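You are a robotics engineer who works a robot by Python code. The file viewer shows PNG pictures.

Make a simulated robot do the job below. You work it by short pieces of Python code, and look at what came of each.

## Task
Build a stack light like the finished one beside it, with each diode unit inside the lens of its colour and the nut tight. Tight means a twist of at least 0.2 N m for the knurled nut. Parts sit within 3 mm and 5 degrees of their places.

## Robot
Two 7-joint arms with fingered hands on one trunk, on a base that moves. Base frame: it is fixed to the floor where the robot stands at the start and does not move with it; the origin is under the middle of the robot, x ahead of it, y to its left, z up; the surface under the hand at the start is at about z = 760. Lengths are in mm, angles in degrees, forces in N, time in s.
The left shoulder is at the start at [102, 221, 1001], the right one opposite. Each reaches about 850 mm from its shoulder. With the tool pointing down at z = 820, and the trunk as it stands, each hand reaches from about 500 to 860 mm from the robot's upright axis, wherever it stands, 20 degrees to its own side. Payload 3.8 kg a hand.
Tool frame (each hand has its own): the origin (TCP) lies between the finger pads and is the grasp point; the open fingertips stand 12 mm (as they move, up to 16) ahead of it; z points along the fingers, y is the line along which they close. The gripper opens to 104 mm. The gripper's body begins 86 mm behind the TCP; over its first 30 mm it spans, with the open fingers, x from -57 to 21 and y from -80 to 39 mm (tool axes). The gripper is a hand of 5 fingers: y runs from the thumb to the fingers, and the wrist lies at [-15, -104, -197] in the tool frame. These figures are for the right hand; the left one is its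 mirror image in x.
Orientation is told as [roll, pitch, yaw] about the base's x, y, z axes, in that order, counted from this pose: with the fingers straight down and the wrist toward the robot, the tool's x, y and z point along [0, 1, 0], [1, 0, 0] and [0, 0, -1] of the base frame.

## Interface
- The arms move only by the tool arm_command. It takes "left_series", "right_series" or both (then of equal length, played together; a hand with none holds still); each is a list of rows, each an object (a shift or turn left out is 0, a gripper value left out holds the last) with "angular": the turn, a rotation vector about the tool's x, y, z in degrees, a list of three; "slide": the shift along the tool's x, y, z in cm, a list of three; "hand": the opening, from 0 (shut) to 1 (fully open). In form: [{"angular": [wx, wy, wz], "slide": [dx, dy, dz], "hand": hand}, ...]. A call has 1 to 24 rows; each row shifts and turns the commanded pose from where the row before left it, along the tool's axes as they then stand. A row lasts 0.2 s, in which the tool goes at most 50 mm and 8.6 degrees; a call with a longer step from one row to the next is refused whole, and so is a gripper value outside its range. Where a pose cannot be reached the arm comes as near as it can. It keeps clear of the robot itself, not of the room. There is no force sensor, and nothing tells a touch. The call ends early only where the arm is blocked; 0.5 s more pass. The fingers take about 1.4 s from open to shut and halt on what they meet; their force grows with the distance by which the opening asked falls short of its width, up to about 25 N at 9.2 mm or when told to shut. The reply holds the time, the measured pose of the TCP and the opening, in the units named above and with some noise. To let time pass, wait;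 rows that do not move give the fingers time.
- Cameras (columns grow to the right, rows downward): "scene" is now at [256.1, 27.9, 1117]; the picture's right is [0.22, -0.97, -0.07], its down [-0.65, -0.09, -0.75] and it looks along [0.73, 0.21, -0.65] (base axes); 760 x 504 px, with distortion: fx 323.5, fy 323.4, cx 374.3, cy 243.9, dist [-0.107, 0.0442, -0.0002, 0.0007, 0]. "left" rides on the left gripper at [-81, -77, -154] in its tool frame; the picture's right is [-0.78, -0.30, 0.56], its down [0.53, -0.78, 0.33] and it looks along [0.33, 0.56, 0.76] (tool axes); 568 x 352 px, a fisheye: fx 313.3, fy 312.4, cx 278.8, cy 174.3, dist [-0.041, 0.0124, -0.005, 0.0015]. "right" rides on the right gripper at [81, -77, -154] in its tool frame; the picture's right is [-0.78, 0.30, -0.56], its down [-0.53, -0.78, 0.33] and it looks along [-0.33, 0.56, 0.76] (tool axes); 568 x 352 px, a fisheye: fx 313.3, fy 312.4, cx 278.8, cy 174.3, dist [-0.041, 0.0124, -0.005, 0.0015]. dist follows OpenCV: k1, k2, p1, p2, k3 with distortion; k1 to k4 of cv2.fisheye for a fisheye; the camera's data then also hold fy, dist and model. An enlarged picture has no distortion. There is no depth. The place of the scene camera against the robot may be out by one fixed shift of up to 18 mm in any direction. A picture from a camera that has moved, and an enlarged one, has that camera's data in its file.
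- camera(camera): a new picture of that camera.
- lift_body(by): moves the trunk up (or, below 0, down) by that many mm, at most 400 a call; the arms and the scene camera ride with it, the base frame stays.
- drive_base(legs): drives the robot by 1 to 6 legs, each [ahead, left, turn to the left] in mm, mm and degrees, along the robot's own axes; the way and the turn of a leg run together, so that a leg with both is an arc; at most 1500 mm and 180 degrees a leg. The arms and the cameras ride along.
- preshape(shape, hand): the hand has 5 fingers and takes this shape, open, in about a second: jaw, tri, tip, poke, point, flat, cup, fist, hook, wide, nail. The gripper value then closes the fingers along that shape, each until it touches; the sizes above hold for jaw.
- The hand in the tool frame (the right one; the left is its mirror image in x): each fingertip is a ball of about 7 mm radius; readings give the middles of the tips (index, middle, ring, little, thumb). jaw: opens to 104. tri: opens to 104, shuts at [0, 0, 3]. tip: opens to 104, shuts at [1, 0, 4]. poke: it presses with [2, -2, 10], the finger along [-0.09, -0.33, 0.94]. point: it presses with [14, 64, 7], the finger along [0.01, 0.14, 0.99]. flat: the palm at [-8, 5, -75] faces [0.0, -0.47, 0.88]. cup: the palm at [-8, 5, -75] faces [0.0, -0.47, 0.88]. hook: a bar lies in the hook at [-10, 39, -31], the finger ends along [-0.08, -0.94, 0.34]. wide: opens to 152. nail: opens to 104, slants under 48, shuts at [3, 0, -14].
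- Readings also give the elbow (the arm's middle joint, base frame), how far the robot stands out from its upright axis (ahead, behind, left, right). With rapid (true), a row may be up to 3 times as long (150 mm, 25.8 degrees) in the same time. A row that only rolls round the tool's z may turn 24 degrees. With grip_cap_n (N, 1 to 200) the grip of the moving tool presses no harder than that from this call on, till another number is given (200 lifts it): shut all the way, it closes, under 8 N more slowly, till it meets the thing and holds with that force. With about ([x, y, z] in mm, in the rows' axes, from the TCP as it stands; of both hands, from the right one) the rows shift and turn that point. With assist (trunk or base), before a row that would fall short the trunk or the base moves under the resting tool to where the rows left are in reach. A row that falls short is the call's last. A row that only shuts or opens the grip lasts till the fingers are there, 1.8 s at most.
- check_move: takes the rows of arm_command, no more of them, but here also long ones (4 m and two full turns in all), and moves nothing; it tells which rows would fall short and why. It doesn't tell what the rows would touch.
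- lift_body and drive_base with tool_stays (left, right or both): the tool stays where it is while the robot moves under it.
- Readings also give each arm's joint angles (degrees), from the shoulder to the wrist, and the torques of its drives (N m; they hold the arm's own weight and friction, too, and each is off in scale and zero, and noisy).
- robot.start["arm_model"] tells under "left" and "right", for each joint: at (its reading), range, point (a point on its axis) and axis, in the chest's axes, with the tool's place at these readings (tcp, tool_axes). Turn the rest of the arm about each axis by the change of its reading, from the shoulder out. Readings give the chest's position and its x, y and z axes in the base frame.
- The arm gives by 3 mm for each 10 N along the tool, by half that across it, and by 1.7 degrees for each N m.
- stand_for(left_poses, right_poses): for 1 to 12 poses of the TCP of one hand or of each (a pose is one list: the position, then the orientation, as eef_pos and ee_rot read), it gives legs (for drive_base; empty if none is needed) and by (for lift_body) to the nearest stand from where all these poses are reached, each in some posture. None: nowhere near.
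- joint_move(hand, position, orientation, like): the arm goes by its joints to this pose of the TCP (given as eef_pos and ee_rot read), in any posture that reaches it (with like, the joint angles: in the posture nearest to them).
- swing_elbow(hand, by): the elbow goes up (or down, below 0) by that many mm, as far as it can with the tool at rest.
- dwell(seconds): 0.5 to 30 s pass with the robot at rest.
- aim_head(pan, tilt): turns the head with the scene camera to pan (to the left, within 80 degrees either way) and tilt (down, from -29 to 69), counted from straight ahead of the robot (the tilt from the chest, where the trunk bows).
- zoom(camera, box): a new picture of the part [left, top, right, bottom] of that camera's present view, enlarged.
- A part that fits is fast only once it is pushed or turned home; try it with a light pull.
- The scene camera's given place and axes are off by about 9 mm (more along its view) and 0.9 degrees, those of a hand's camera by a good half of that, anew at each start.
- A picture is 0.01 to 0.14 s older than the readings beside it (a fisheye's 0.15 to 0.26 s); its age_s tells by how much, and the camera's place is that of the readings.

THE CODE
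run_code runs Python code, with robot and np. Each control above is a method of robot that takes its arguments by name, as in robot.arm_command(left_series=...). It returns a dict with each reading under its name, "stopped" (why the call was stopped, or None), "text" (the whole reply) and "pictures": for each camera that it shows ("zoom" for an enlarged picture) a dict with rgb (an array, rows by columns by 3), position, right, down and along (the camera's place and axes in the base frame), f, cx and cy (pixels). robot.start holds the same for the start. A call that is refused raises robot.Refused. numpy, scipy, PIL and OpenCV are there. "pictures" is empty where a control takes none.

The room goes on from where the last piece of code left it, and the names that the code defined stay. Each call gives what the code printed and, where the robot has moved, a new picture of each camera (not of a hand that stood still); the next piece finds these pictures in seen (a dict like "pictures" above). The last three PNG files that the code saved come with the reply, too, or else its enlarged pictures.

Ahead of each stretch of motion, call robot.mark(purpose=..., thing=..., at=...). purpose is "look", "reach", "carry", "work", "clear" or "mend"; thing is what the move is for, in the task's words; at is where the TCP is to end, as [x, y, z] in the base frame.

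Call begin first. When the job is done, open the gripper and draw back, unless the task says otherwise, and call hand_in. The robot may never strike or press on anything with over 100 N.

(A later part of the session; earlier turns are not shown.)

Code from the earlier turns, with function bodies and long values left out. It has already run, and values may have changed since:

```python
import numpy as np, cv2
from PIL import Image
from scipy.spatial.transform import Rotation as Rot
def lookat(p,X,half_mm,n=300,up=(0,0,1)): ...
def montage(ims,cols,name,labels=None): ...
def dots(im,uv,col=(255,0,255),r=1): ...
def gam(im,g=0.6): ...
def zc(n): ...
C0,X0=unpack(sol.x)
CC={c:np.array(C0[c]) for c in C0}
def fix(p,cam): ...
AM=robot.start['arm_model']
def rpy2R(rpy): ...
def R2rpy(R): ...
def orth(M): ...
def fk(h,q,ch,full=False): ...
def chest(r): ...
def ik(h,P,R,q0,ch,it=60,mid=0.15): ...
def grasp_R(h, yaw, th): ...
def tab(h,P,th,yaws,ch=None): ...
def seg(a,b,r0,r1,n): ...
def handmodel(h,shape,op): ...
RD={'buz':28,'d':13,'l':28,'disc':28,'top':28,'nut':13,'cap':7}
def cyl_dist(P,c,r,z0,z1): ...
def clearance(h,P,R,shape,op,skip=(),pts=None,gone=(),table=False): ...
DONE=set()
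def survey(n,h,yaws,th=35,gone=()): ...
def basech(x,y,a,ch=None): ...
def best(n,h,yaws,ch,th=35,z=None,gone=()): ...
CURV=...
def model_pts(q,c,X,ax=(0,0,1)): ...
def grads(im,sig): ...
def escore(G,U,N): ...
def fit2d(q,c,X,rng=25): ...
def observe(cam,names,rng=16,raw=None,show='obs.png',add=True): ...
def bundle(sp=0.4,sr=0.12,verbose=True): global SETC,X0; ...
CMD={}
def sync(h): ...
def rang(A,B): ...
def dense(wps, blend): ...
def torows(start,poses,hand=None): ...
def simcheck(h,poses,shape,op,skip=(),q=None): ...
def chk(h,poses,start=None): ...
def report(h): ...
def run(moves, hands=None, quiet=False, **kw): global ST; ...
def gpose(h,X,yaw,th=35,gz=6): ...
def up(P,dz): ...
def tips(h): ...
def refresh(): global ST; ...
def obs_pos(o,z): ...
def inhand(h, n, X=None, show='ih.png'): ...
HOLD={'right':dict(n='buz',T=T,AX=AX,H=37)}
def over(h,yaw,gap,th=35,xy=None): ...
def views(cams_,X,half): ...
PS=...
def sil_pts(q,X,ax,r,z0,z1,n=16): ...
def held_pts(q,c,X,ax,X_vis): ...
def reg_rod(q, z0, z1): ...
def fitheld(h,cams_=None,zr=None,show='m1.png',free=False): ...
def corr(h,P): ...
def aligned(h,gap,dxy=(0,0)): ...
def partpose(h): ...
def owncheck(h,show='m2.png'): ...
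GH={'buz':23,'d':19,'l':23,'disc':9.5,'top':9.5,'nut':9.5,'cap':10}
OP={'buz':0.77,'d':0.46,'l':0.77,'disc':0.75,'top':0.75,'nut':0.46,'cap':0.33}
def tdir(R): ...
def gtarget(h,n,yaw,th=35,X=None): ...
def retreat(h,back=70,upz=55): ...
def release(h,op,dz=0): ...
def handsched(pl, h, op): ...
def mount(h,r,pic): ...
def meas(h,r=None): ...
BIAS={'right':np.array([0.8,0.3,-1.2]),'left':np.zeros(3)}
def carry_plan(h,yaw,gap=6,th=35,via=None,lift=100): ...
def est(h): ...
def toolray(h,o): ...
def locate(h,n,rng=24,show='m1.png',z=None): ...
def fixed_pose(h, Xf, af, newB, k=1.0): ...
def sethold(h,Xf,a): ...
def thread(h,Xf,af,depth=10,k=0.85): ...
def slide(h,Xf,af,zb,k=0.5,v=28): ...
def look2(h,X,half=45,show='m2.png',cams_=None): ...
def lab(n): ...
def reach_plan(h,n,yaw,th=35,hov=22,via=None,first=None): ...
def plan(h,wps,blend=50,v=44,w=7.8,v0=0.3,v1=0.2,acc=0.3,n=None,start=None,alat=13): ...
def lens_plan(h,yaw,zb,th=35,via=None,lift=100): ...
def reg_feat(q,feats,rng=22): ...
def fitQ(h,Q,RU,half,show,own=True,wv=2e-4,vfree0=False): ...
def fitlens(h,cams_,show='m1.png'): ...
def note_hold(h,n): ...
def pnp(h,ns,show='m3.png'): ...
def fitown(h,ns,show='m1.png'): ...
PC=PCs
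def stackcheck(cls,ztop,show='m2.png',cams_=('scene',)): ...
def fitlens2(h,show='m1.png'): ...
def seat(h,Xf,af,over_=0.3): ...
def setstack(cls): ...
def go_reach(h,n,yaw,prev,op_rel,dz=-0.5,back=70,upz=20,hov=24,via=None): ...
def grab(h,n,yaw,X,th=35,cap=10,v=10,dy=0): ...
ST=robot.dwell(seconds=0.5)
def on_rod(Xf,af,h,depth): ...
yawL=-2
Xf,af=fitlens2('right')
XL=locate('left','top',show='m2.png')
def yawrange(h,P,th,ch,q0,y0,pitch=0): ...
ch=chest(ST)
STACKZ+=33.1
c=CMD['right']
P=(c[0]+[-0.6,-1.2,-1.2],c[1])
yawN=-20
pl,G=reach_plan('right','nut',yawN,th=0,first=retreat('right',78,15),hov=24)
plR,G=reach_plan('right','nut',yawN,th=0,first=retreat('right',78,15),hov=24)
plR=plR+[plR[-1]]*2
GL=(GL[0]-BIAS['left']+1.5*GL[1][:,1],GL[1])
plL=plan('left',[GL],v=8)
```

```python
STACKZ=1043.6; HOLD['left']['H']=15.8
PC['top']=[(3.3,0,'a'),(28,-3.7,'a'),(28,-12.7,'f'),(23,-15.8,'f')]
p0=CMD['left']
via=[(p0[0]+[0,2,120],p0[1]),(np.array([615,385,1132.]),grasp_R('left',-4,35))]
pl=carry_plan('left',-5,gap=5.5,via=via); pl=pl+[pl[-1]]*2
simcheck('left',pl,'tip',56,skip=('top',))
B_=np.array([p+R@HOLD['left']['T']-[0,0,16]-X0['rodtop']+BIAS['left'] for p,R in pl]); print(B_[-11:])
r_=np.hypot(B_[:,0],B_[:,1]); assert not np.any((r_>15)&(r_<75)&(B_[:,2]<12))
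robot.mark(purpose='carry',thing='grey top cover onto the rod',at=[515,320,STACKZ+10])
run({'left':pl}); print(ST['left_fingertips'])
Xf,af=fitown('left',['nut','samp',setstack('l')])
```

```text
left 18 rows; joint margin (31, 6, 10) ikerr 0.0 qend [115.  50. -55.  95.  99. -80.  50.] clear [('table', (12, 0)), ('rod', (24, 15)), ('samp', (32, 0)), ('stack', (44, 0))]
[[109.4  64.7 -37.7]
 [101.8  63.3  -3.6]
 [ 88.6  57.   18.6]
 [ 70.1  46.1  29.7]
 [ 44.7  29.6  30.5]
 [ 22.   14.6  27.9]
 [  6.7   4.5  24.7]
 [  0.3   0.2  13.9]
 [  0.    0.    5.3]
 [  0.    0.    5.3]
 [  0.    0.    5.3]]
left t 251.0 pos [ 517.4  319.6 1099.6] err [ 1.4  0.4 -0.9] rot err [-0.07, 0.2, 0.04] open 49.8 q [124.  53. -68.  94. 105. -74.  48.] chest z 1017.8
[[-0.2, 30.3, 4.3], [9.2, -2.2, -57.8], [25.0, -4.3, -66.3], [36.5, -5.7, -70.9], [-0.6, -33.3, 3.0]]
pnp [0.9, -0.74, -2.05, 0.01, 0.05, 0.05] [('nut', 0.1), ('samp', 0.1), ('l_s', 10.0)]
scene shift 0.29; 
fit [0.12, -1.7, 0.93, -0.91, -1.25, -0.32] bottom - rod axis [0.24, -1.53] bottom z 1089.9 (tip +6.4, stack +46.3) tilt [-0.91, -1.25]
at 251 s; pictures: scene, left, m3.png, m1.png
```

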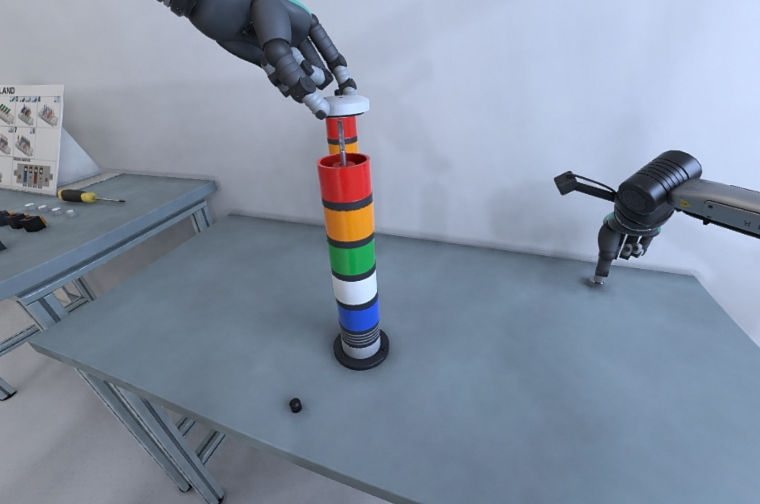

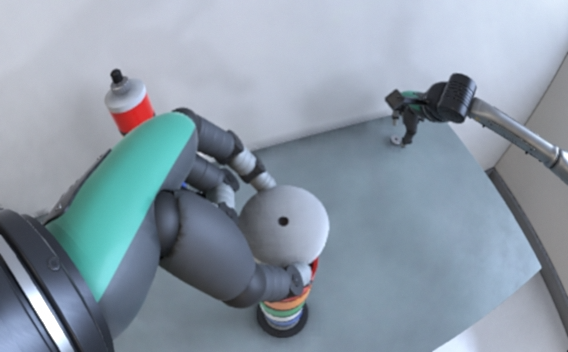

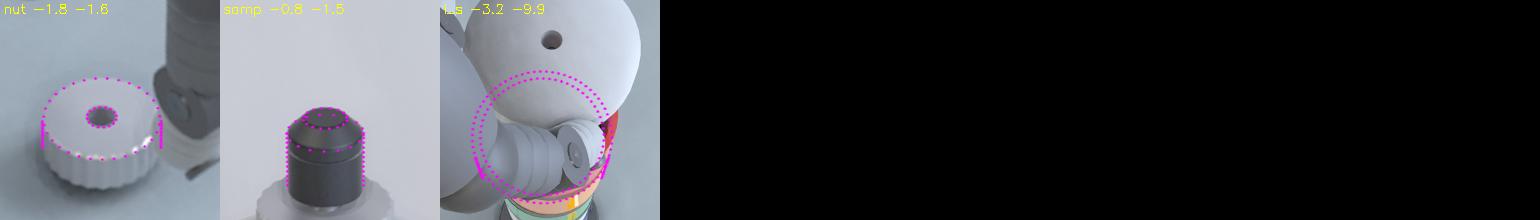

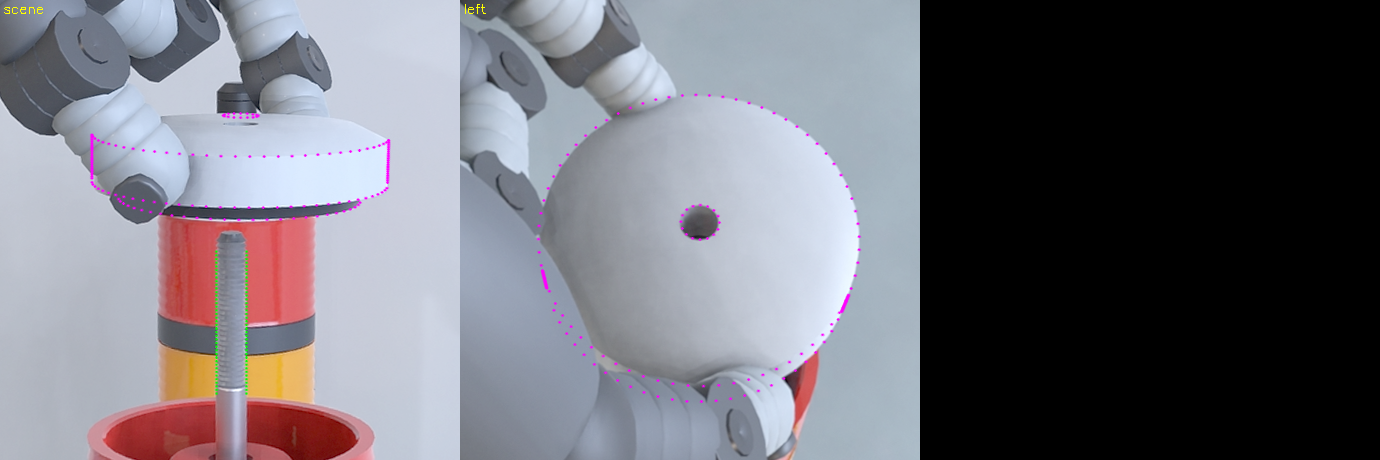

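```python
PC['top']=[(3.3,0,'a'),(28,-3.0,'a'),(28,-12.0,'f'),(23,-15,'f')]; PS['top']=(28,-3.3,-11.7); CURV['top']=[(3.3,0),(28,-3.0)]
p,R=est('left'); HOLD['left']['T']=HOLD['left']['T']-0.8*HOLD['left']['AX']; HOLD['left']['H']=15
Xf,af=fitown('left',['nut','samp'])
def ownflank(h,ns,z0=800,z1=None,show='m2.png'):
    dx,_=pnp(h,ns,show=None); save=CC[h].copy(); z1=z1 or STACKZ
    cen=np.r_[X0['rodtop'][:2],(z0+z1)/2+40]
    try:
        CC[h]=save+dx; Vh=views([h],cen,70)[h]
    finally: CC[h]=save
    q=lookat(Vh,cen,58,600); ims=gam(q['rgb']).copy(); G=grads(q['rgb'],1.0)
    for a,b in ((z0,(z0+z1)/2),((z0+z1)/2,z1)):
        U,N=sil_pts(q,np.r_[X0['rodtop'][:2],0],np.array([0,0,1.]),28,a,b,40); sh=np.arange(-20,20,0.1)
        for sl in (slice(0,40),slice(40,80)):
            s=sh[np.argmax([escore(G,U[sl]+[x,0],N[sl]) for x in sh])]
            D=np.linalg.norm(np.r_[X0['rodtop'][:2],(a+b)/2]-q['position']); print('z %d-%d shift %.2f mm'%(a,b,s*D/q['f']))
        dots(ims,U,(0,255,0),0.7)
    Image.fromarray(ims).save(show)
ownflank('left',['nut','samp'])
```

```text
pnp [0.45, -0.66, -1.88, 0.02, 0.08, 0.08] [('nut', 0.1), ('samp', 0.1)]
scene shift 0.27; 
fit [0.71, -1.61, 0.19, 0.47, -0.07, -0.38] bottom - rod axis [0.65, -1.6] bottom z 1089.2 (tip +5.7, stack +45.6) tilt [0.47, -0.07]
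pnp [0.45, -0.66, -1.88, 0.02, 0.08, 0.08] [('nut', 0.1), ('samp', 0.1)]
z 800-921 shift -1.41 mm
z 800-921 shift -0.40 mm
z 921-1043 shift 0.34 mm
z 921-1043 shift -1.65 mm
at 251 s; pictures: m3.png, m1.png, m2.png
```

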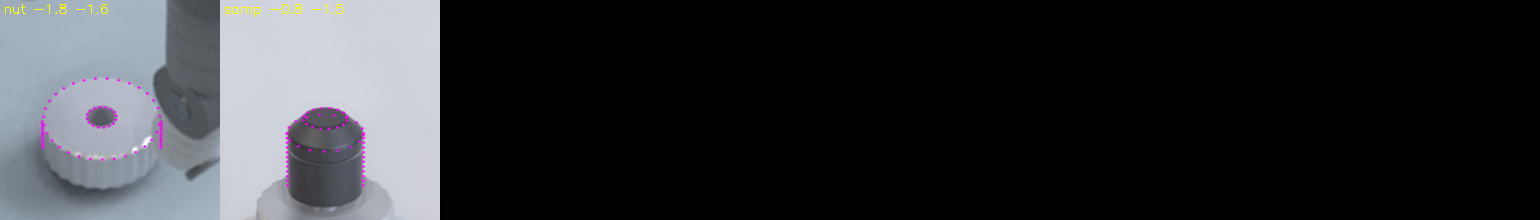

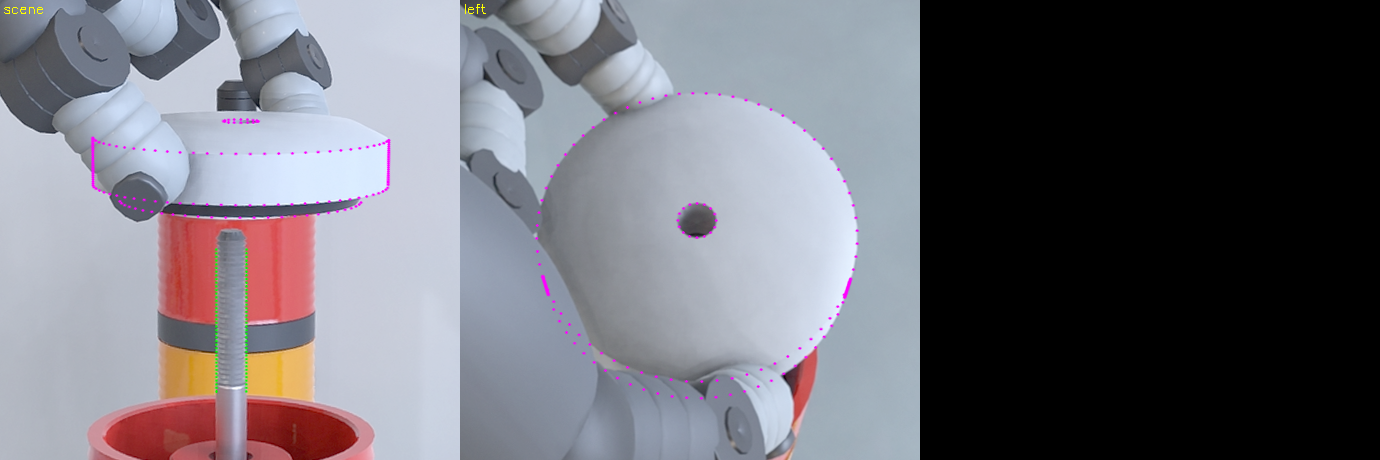

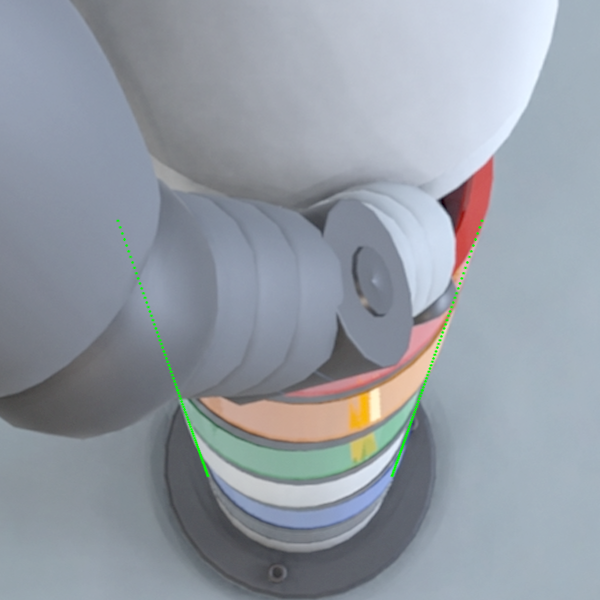

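```python
thread('left',Xf-[0.6,0.25,0],af,depth=9,k=0.3)
Xf,af=fitown('left',['nut','samp'])
```

```text
[[-0.2, 30.3, 4.3], [9.2, -2.2, -57.8], [25.0, -4.3, -66.3], [36.5, -5.7, -70.9], [0.2, -35.1, 2.9]]
pnp [0.32, -1.2, -1.49, 0.06, 0.06, 0.04] [('nut', 0.1), ('samp', 0.1)]
scene shift 0.27; 
fit [0.24, 0.33, 1.25, -0.32, 0.81, -0.75] bottom - rod axis [0.28, 0.22] bottom z 1075.7 (tip -7.7, stack +32.1) tilt [0.0, 0.75]
at 253 s; pictures: scene, left, m3.png, m1.png
```

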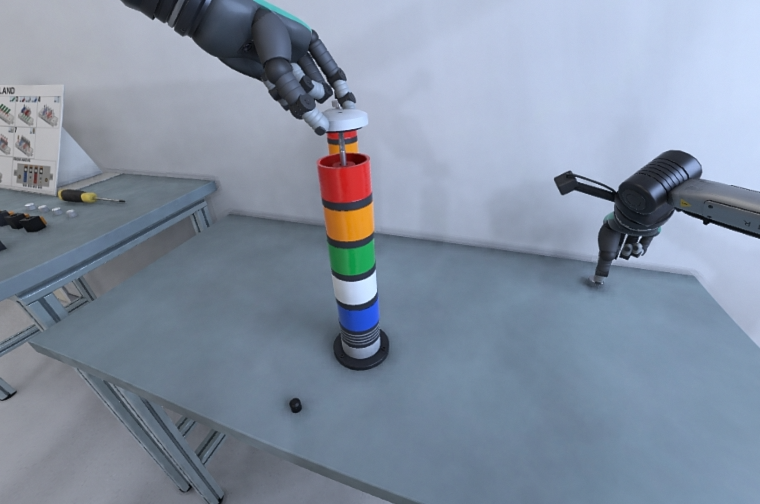

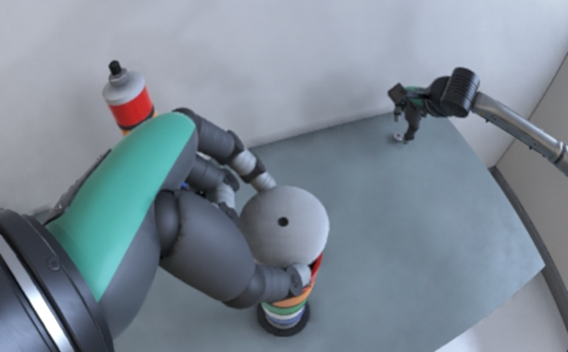

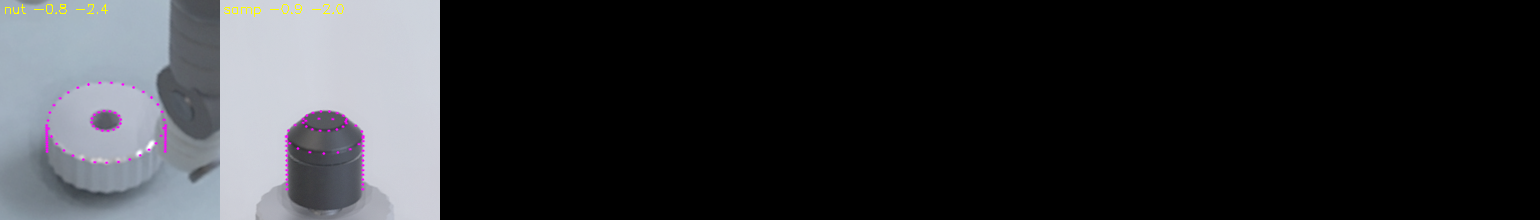

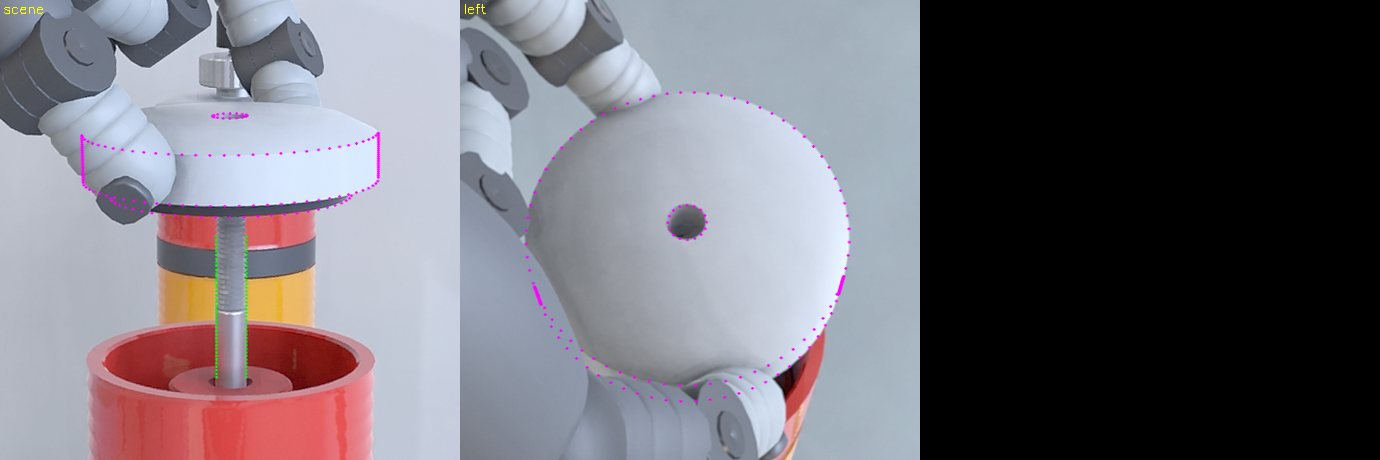

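```python
slide('left',Xf-[0.3,0,0],af,STACKZ-3+0.3,k=0.4,v=14)
V=look2('left',np.r_[X0['rodtop'][:2],STACKZ+5],45,cams_=['scene','left'])
XR=locate('right','nut'); print(ST['right_eef_pos'],est('right')[0],ST['right_fingertips'])
```

```text
left t 254.9 pos [ 515.4  320.5 1051.9] err [-0.5 -0.3  1. ] rot err [-0.26, -0.2, 0.03] open 49.3 q [119.  58. -69. 101. 103. -68.  49.] chest z 1017.8
[[-0.2, 30.3, 4.3], [9.2, -2.2, -57.8], [25.0, -4.3, -66.3], [36.5, -5.7, -70.9], [0.2, -35.1, 2.9]]
nut seen at [748.6 -56.9 773.6] moved [0.3 0.3 0. ] (camera pose gives [748.9 -56.6 773.6] )
[748.3, -56.3, 798.0] [748.4 -57.2 797.6] [[0.2, 30.7, 4.1], [-8.8, -4.7, -46.7], [-25.1, -6.2, -55.2], [-36.5, -8.1, -61.7], [0.2, -32.2, 3.1]]
at 255 s; pictures: scene, left, m2.png, m1.png
```

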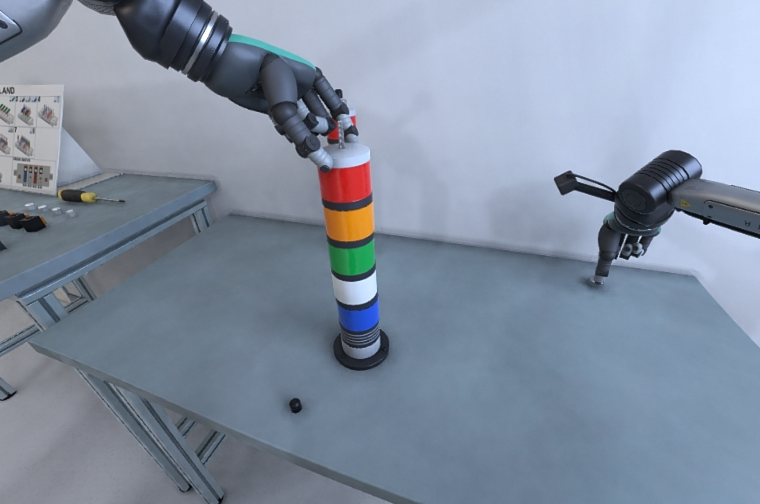

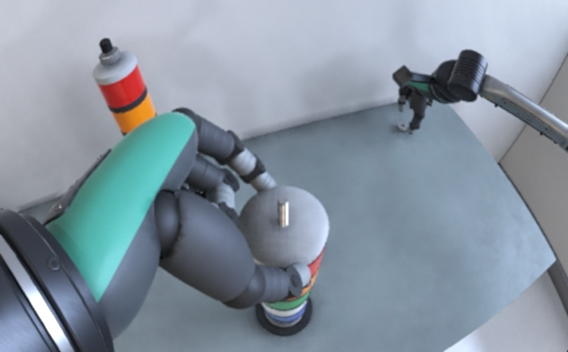

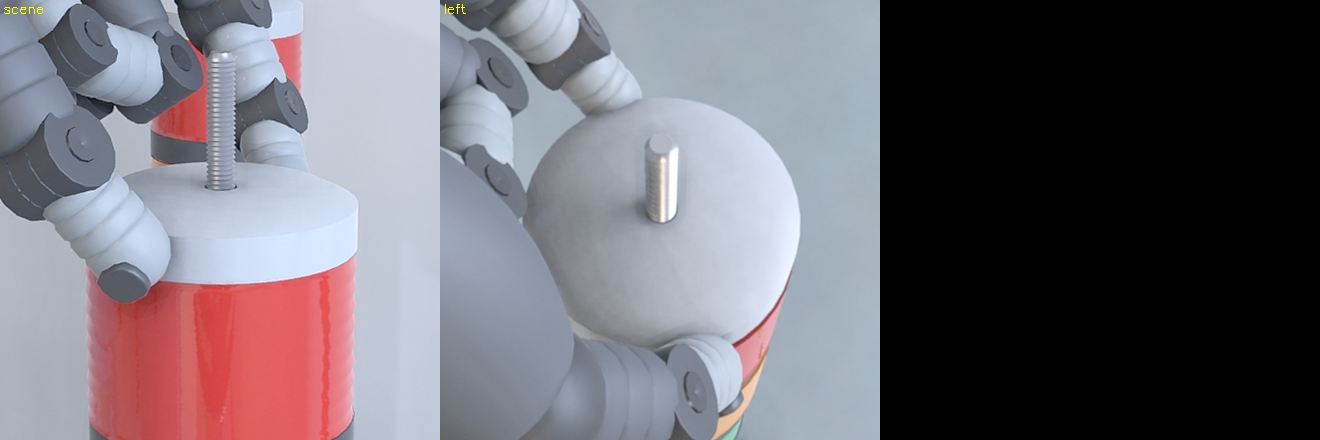

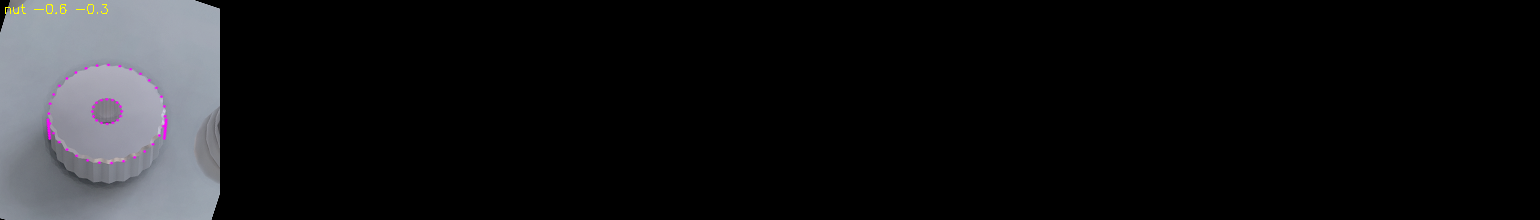

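```python
DONE.add('top'); STACKZ=1055.6; GH['nut']=10.0
W=(np.array([470,500,1090.]),CMD['left'][1])
robot.mark(purpose='clear',thing='grey top cover',at=W[0].tolist())
release('left',0.72,-0.3)
plL=plan('left',[retreat('left',70,22),W],blend=50); simcheck('left',plL,'tip',76)
GR=gtarget('right','nut',yawN,th=0,X=XR); GR=(GR[0]-BIAS['right']+1.0*GR[1][:,1],GR[1]); plR=plan('right',[GR],v=8)
robot.mark(purpose='reach',thing='knurled nut',at=GR[0].tolist())
run({'left':plL,'right':plR+[GR]*4},{'right':[None]*(len(plR)+1)+[0.0]},grip_cap_n=10)
print(ST['right_fingertips'])
note_hold('right','nut')
stackcheck('top',STACKZ,cams_=('scene','left'))
V=look2('right',XR-[0,0,3],30,cams_=['scene','right'],show='m1.png')
```

```text
left 8 rows; joint margin (29, 6, 7) ikerr 0.0 qend [112.  71. -53.  88. 112. -86.  26.] clear [('stack', (9, 0)), ('rod', (32, 0)), ('samp', (157, 2)), ('table', (215, 7))]
left t 261.1 pos [ 470.3  501.6 1092.3] err [0.3 1.6 2.3] rot err [-0.19, -0.11, -0.14] open 73.3 q [118.  72. -61.  88. 115. -84.  25.] chest z 1017.7
right t 261.1 pos [749.9 -58.4 773.7] err [ 0.5 -1.   0.6] rot err [0.02, -0.14, -0.03] open 21.5 q [ 104.   36.  -88.   62. -124.   66. -120.] chest z 1017.7
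[[1.3, 16.6, 4.2], [-8.6, -2.5, -55.6], [-24.6, -6.0, -64.0], [-36.7, -7.3, -69.1], [-0.5, -19.1, 2.9]]
nut seen at [747.6 -57.6 773.6] moved [-0.8 -0.4  0. ] (camera pose gives [748.1 -59.3 773.6] )
in hand [-1.1 -1.7 -0.6]
scene stack top at z 1055.8 (expected 1055.6), side -0.3
left stack top at z 1055.0 (expected 1055.6), side -0.2
at 261 s; pictures: scene, right, left, ih.png, m2.png, m1.png
```

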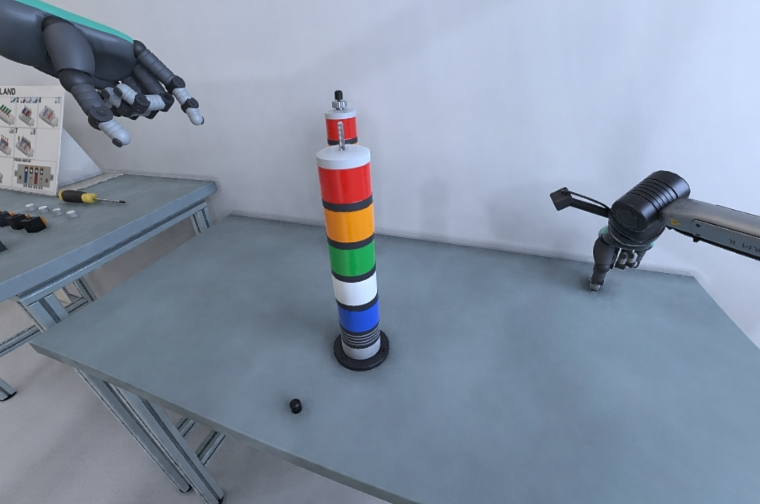

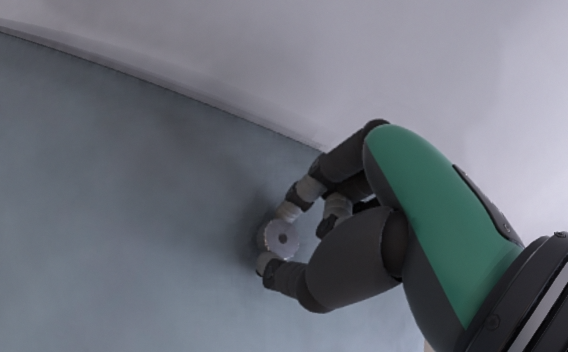

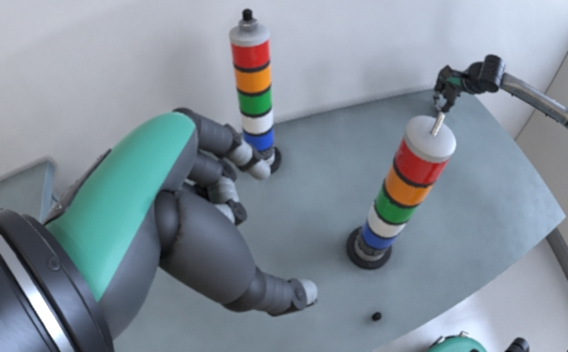

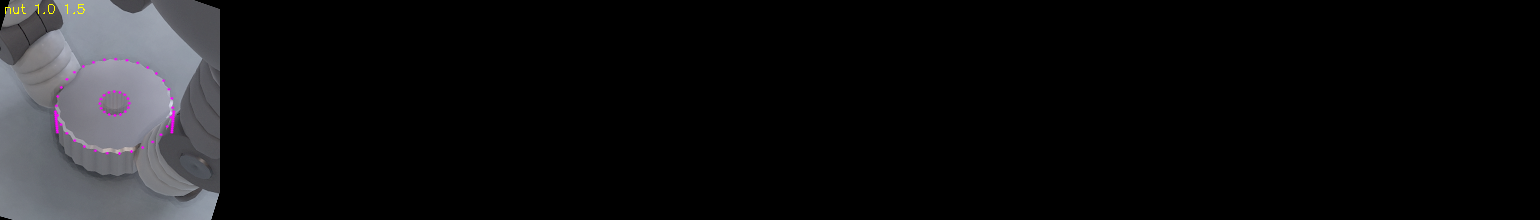

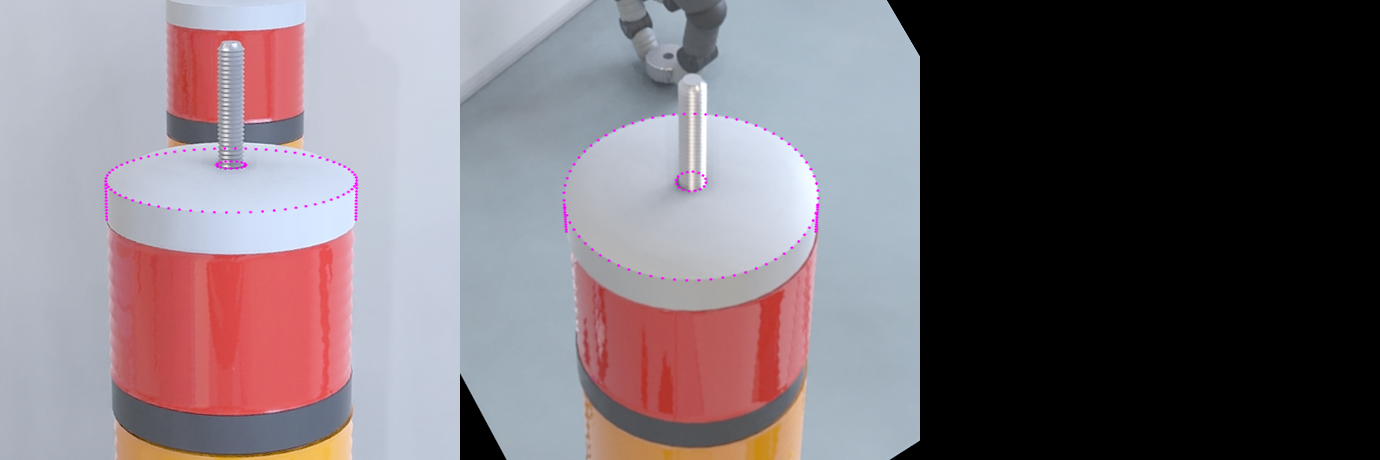

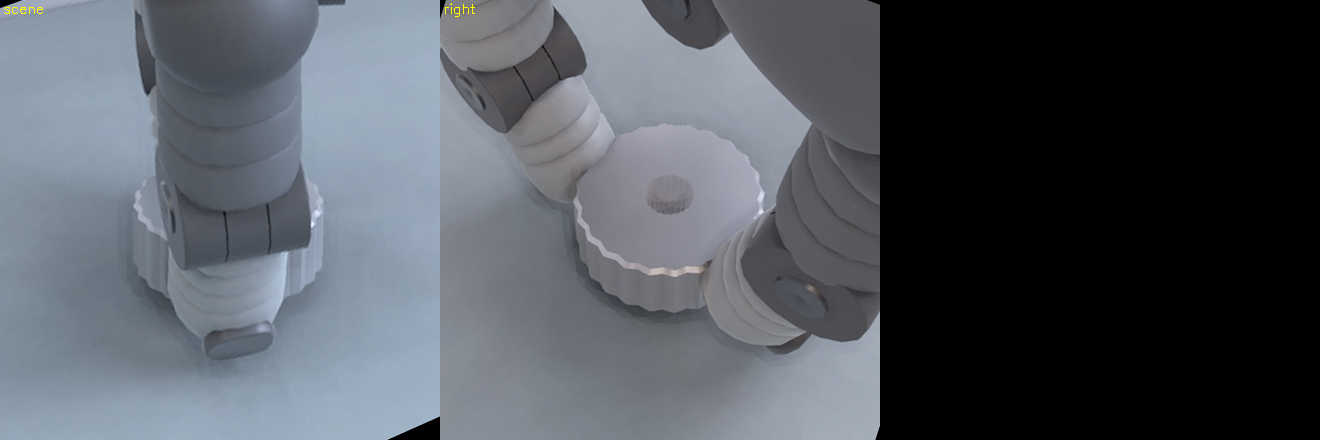

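```python
p0=CMD['right']
via=[(p0[0]+[-8,5,70],p0[1]),(np.array([560,230,1122.]),grasp_R('right',42,0))]
pl=carry_plan('right',52,gap=4.5,th=0,via=via); pl=pl+[pl[-1]]*2
simcheck('right',pl,'tip',26,skip=('nut',)); chk('right',pl)
Hv=pl[-1]
tst=[(Hv[0]-[0,0,6],grasp_R('right',y,0)) for y in np.linspace(52,-32,8)]
chk('right',pl[::2][:14]+tst)
```

```text
right 20 rows; joint margin (8, 7, 15) ikerr 0.0 qend [ 134.    6.  -73.   63.  -85.   82. -163.] clear [('rod', (11, 17)), ('table', (14, 0)), ('stack', (33, 17)), ('wall', (37, 0))]
check: every row is in reach
right fingertips at the last pose, as now bent (base frame): [[524.0, 334.0, 1100.0], [520.0, 312.0, 1160.0], [531.0, 300.0, 1168.0], [539.0, 293.0, 1173.0], [503.0, 305.0, 1101.0]]
check: every row is in reach
right fingertips at the last pose, as now bent (base frame): [[529.0, 313.0, 1093.0], [508.0, 314.0, 1153.0], [497.0, 302.0, 1161.0], [490.0, 294.0, 1166.0], [499.0, 330.0, 1094.0]]
at 261 s; pictures: scene
```

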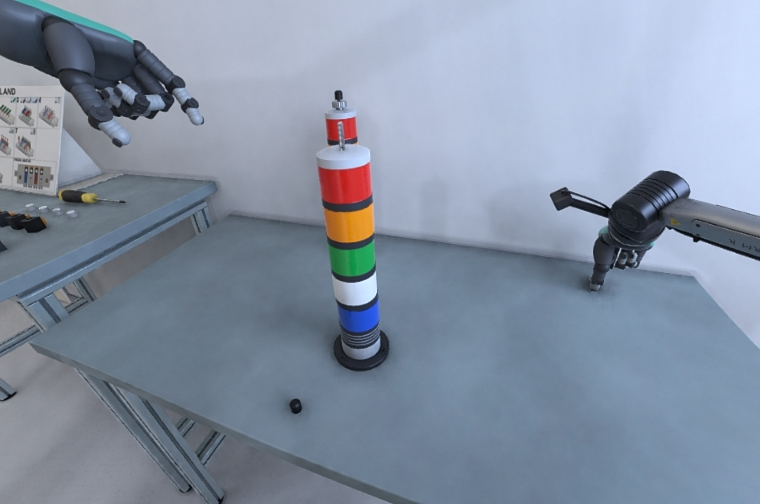

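```python
robot.mark(purpose='carry',thing='knurled nut onto the rod',at=(Hv[0]-[0,0,6]).tolist())
run({'right':pl}); print(ST['right_fingertips'])
PC['nut']=[(12.6,-0.1,'a'),(3.2,0,'a'),(12.8,-10,'f'),(7,-14,'f')]
def fitobs(h,obs,show='m1.png',half=26):
    Hd=HOLD[h]; c=zc(Hd['n']); p,R=est(h); X=p+R@Hd['T']; RT=X0['rodtop']
    cen=np.r_[RT[:2],X[2]-Hd['H']]; V=views(obs,cen,half*1.2); Q={};RU={}
    for k in V:
        q=lookat(V[k],cen,half,460); el=np.arcsin(-q['along'][2]); top=min(X[2]-Hd['H']-2-RD[c]*np.tan(el)*0.8,RT[2]-3)
        Q[k],s,RU[k]=reg_feat(q,[(2.85,top,max(STACKZ+2,top-25))]); print(k,'shift %.2f'%(s*2*half/460),end='; ')
    return fitQ(h,Q,RU,half,show)
Xf,af=fitobs('right',['scene','left'])
V=look2('right',X0['rodtop'],30,cams_=['right'])
```

```text
right t 265.2 pos [ 515.   320.4 1101.7] err [0.7 0.9 0.3] rot err [0.22, -0.07, 0.18] open 21.4 q [ 131.    4.  -68.   63.  -91.   85. -163.] chest z 1017.7
[[1.3, 16.6, 4.2], [-8.0, -1.8, -57.7], [-25.0, -5.8, -66.1], [-37.1, -4.8, -71.3], [-0.2, -19.1, 2.2]]
scene shift 0.18; left shift 0.83; 
fit [1.58, 2.69, -1.2, -0.95, 1.05, -1.64] bottom - rod axis [1.7, 2.57] bottom z 1086.8 (tip +3.3, stack +31.2) tilt [-0.95, 1.05]
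at 265 s; pictures: scene, right, m1.png, m2.png
```

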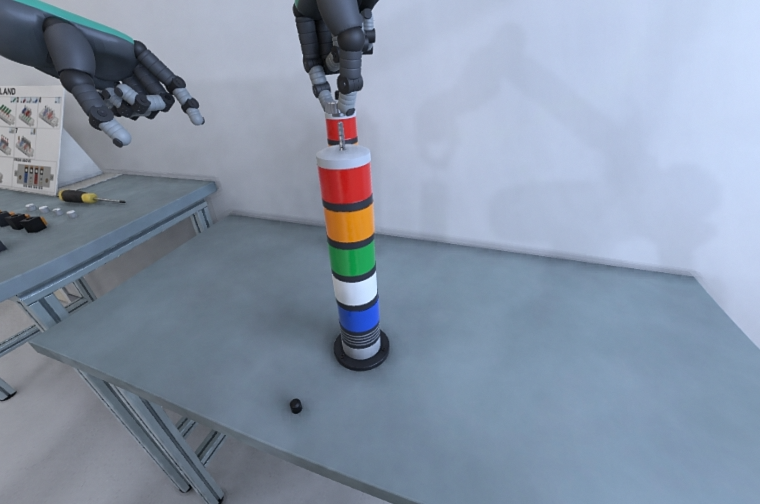

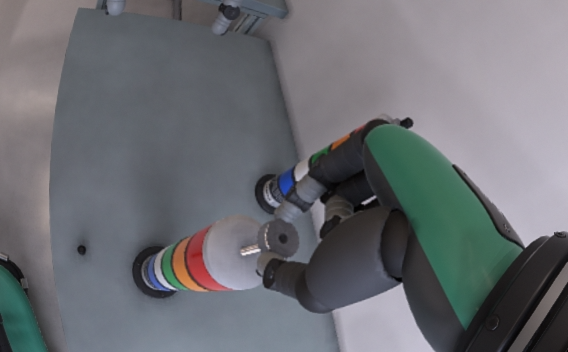

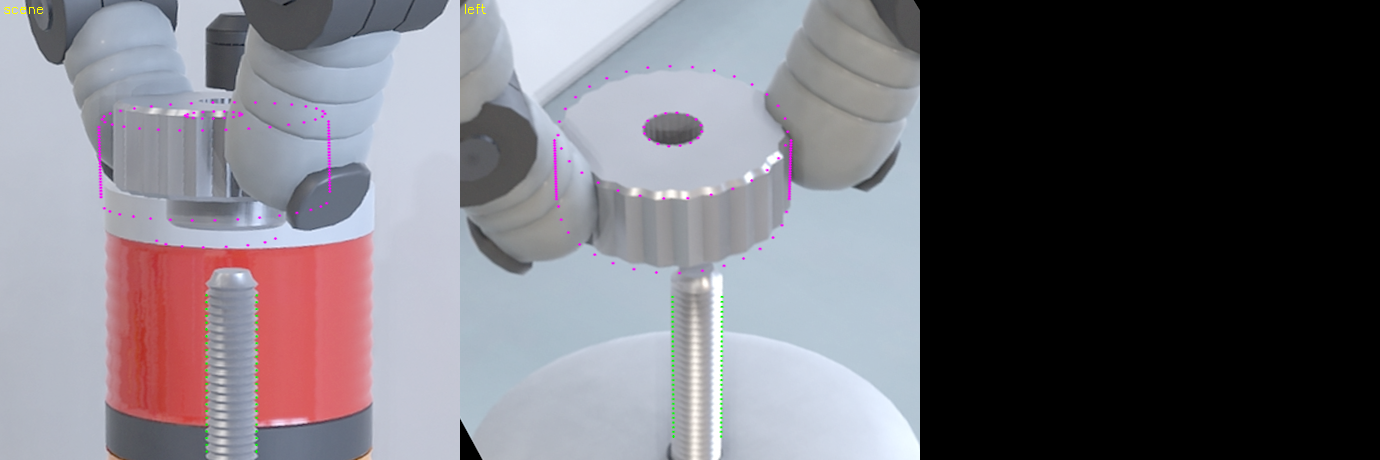

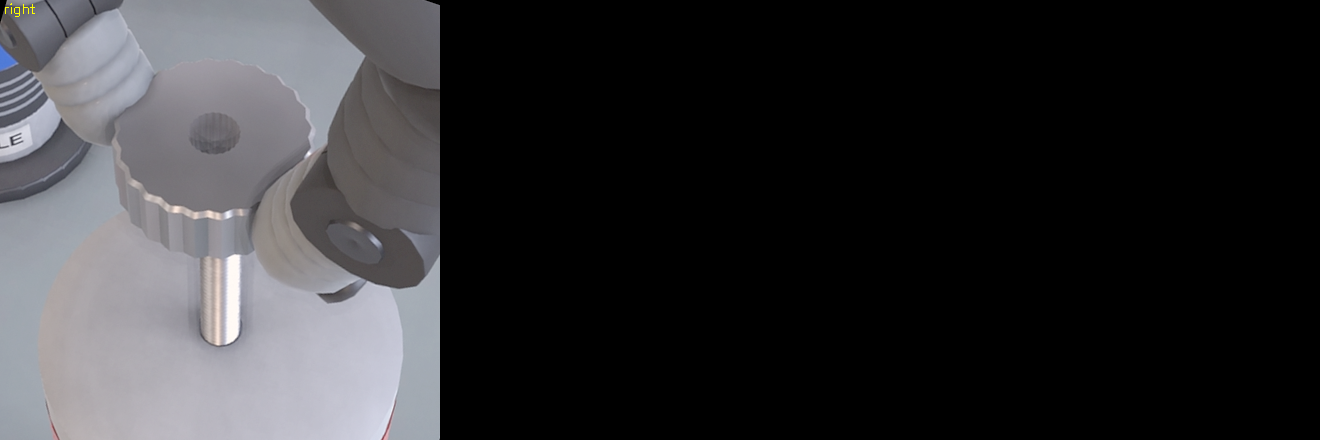

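```python
Xf=X0['rodtop']+[2.3,1.3,5.65+14]; af=np.array([0,0,1.]); sethold('right',Xf,af)
c=CMD['right']; A=(c[0]+[-2.3,-1.3,-4.1],c[1])
run({'right':plan('right',[A],v=3)+[A,A]})
def shots(cen,half=22,obs=('scene','left','right'),show='m1.png',n=460):
    V=views(list(obs),np.array(cen,float),half*1.25); Q={k:lookat(V[k],cen,half,n) for k in V}
    montage([gam(Q[k]['rgb'],0.75) for k in Q],3,show,list(Q)); return Q
Q=shots(X0['rodtop']+[0,0,2],23)
```

```text
right t 266.7 pos [ 512.4  319.9 1098.7] err [0.3 1.7 1.4] rot err [0.32, -0.08, 0.08] open 20.6 q [ 130.    5.  -68.   64.  -91.   85. -162.] chest z 1017.7
at 267 s; pictures: scene, right, m1.png
```

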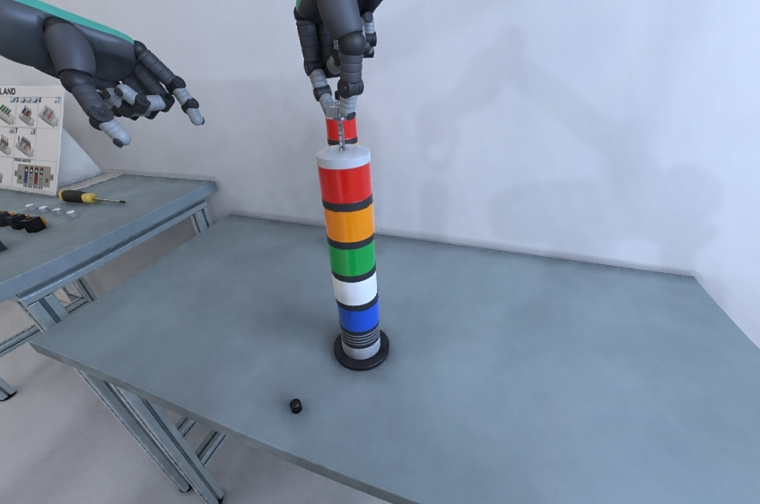

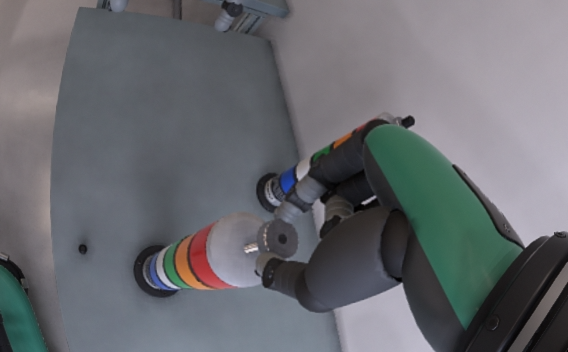

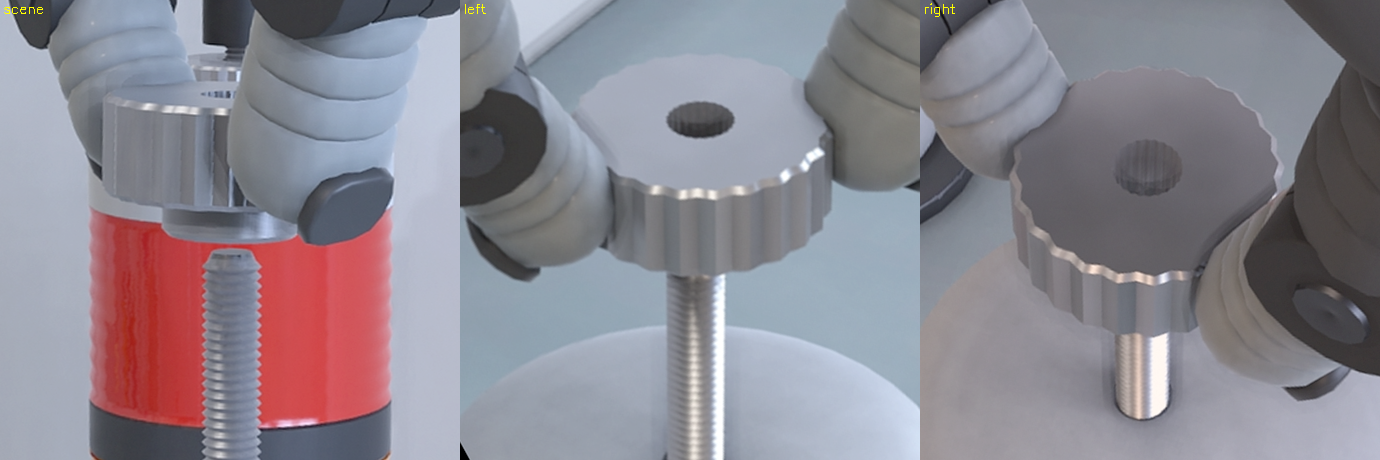

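```python
tq0=np.array(ST['right_joint torques'])
c=CMD['right']; A=(c[0]+[0.15,0.3,-4.5],c[1])
run({'right':[(c[0]+[0.15,0.3,-1.2],c[1]),(c[0]+[0.15,0.3,-2.8],c[1]),A,A,A]})
print(ST['right_fingertips'],np.round(np.array(ST['right_joint torques'])-tq0,2).tolist(),ST['right_eef_pos'])
Q=shots(X0['rodtop']+[0,0,2],23)
```

```text
right t 267.8 pos [ 512.9  320.6 1094.8] err [0.7 2.1 2. ] rot err [0.31, -0.14, 0.06] open 20.6 q [ 130.    5.  -68.   65.  -91.   85. -161.] chest z 1017.7
[[1.3, 16.6, 4.2], [-8.0, -1.8, -57.7], [-25.0, -5.8, -66.1], [-37.1, -4.8, -71.3], [1.5, -19.4, 3.4]] [-0.38, 0.58, -0.01, 0.35, 0.07, -0.01, 0.04] [512.9, 320.0, 1094.9]
at 268 s; pictures: scene, right, m1.png
```

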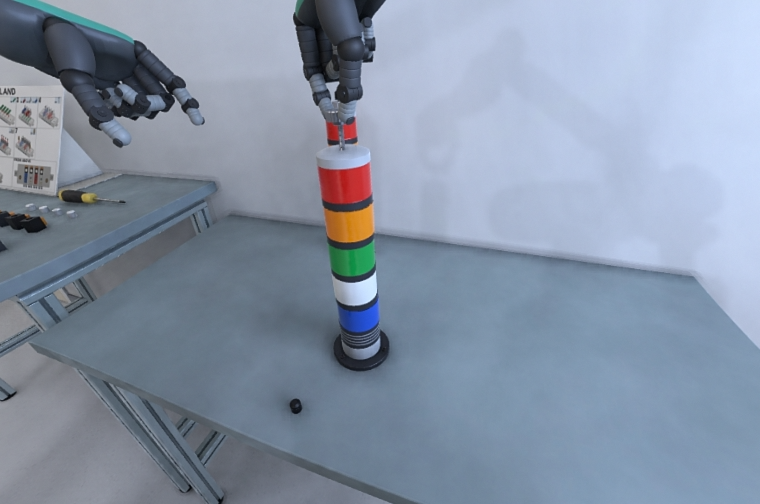

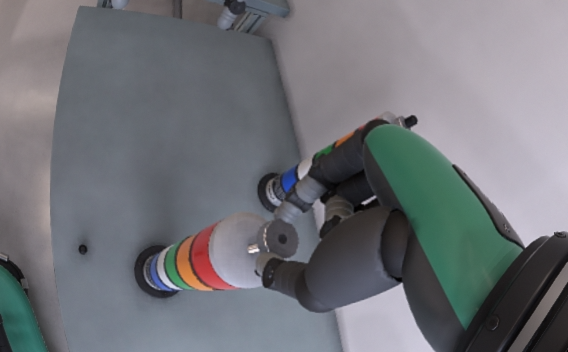

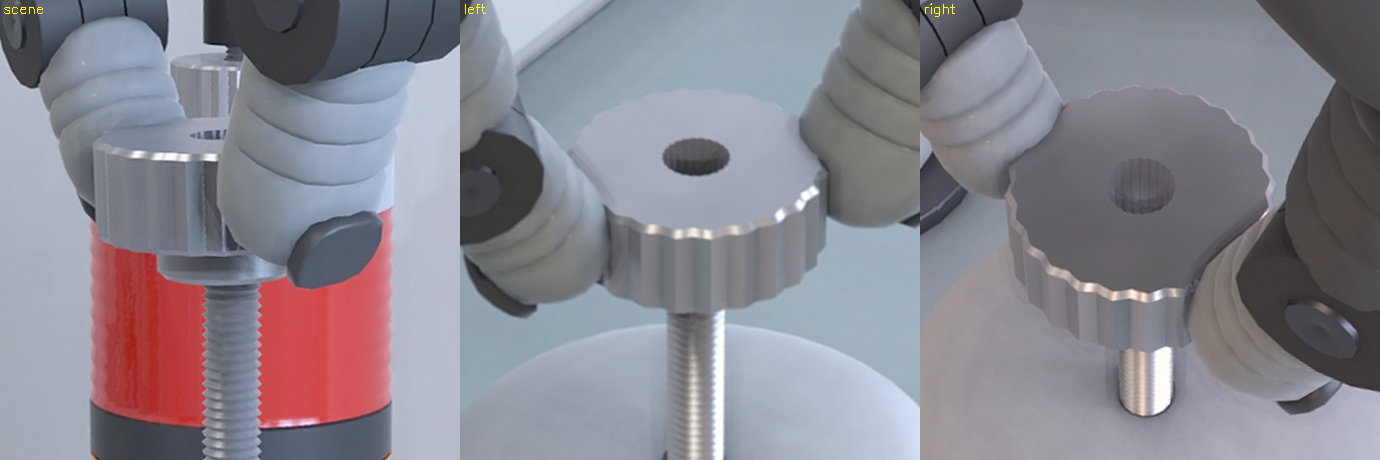

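```python
c=CMD['right']; A=(c[0]+[0.1,-0.45,-2.5],c[1])
robot.mark(purpose='work',thing='knurled nut: start it on the thread',at=A[0].tolist())
run({'right':[(c[0]+[0.1,-0.45,-1.2],c[1]),A,A,A]})
print(ST['right_fingertips'],np.round(np.array(ST['right_joint torques'])-tq0,2).tolist(),ST['right_eef_pos'])
Q=shots(X0['rodtop']+[0,0,2],23)
```

```text
right t 268.7 pos [ 511.7  319.5 1092.4] err [-0.7  1.5  2.1] rot err [0.34, -0.07, 0.08] open 20.4 q [ 130.    6.  -68.   66.  -91.   84. -161.] chest z 1017.7
[[1.3, 16.6, 4.2], [-8.0, -1.8, -57.7], [-25.0, -5.8, -66.1], [-37.1, -4.8, -71.3], [1.5, -19.4, 3.4]] [-0.11, 0.26, 0.1, -0.19, 0.03, 0.12, -0.05] [513.1, 318.7, 1092.9]
at 269 s; pictures: scene, m1.png
```

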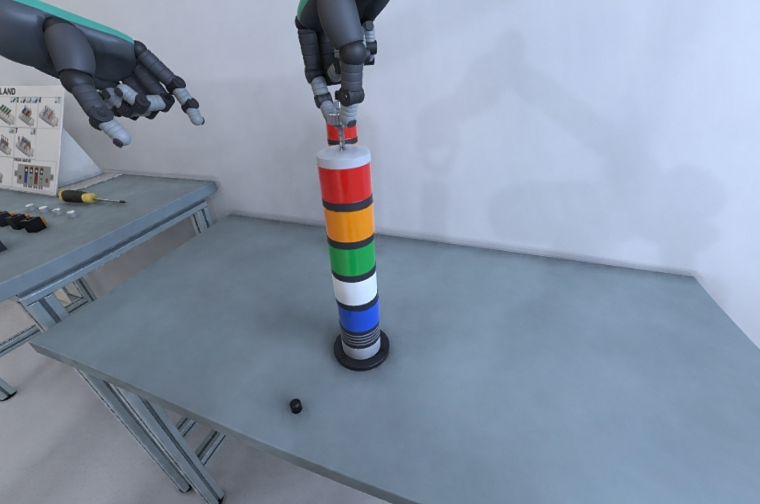

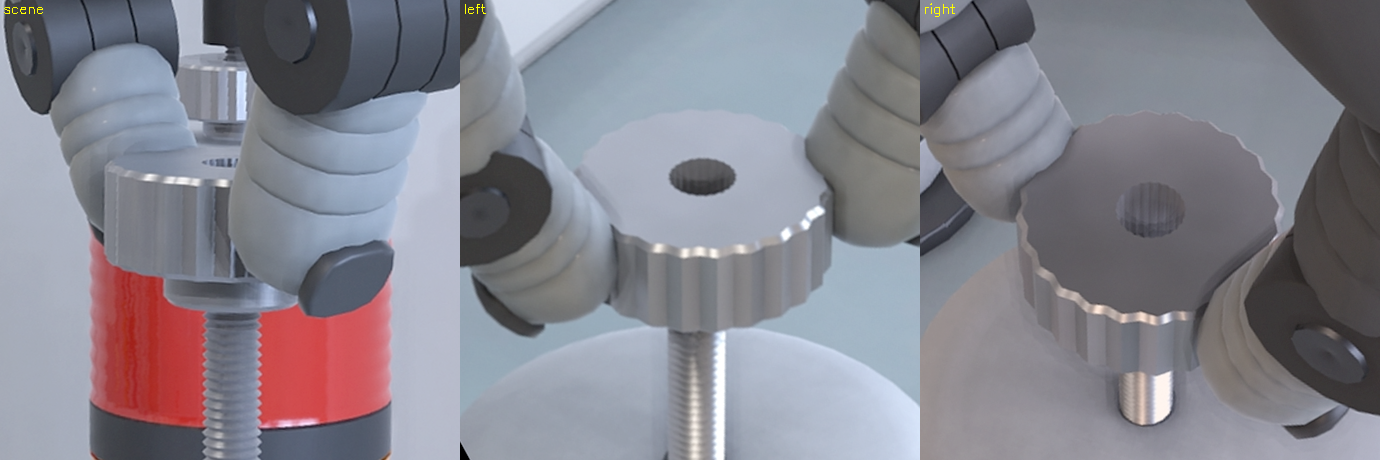

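```python
c=CMD['right']; A=(c[0]+[0.2,0.2,-3],c[1])
run({'right':[(c[0]+[0.2,0.2,-1.5],c[1]),A,A,A]})
print(ST['right_fingertips'],np.round(np.array(ST['right_joint torques'])-tq0,2).tolist(),ST['right_eef_pos'])
Q=shots(X0['rodtop']+[0,0,2],23)
```

```text
right t 269.6 pos [ 513.   318.7 1088.5] err [0.5 0.5 1.2] rot err [0.26, -0.07, 0.13] open 20.4 q [ 129.    6.  -68.   66.  -92.   84. -161.] chest z 1017.7
[[1.3, 16.6, 4.2], [-8.0, -1.8, -57.7], [-25.0, -5.8, -66.1], [-37.1, -4.8, -71.3], [1.5, -19.4, 3.4]] [0.1, 0.77, 0.09, -0.2, -0.01, -0.01, -0.01] [513.7, 320.0, 1088.5]
at 270 s; pictures: scene, m1.png
```

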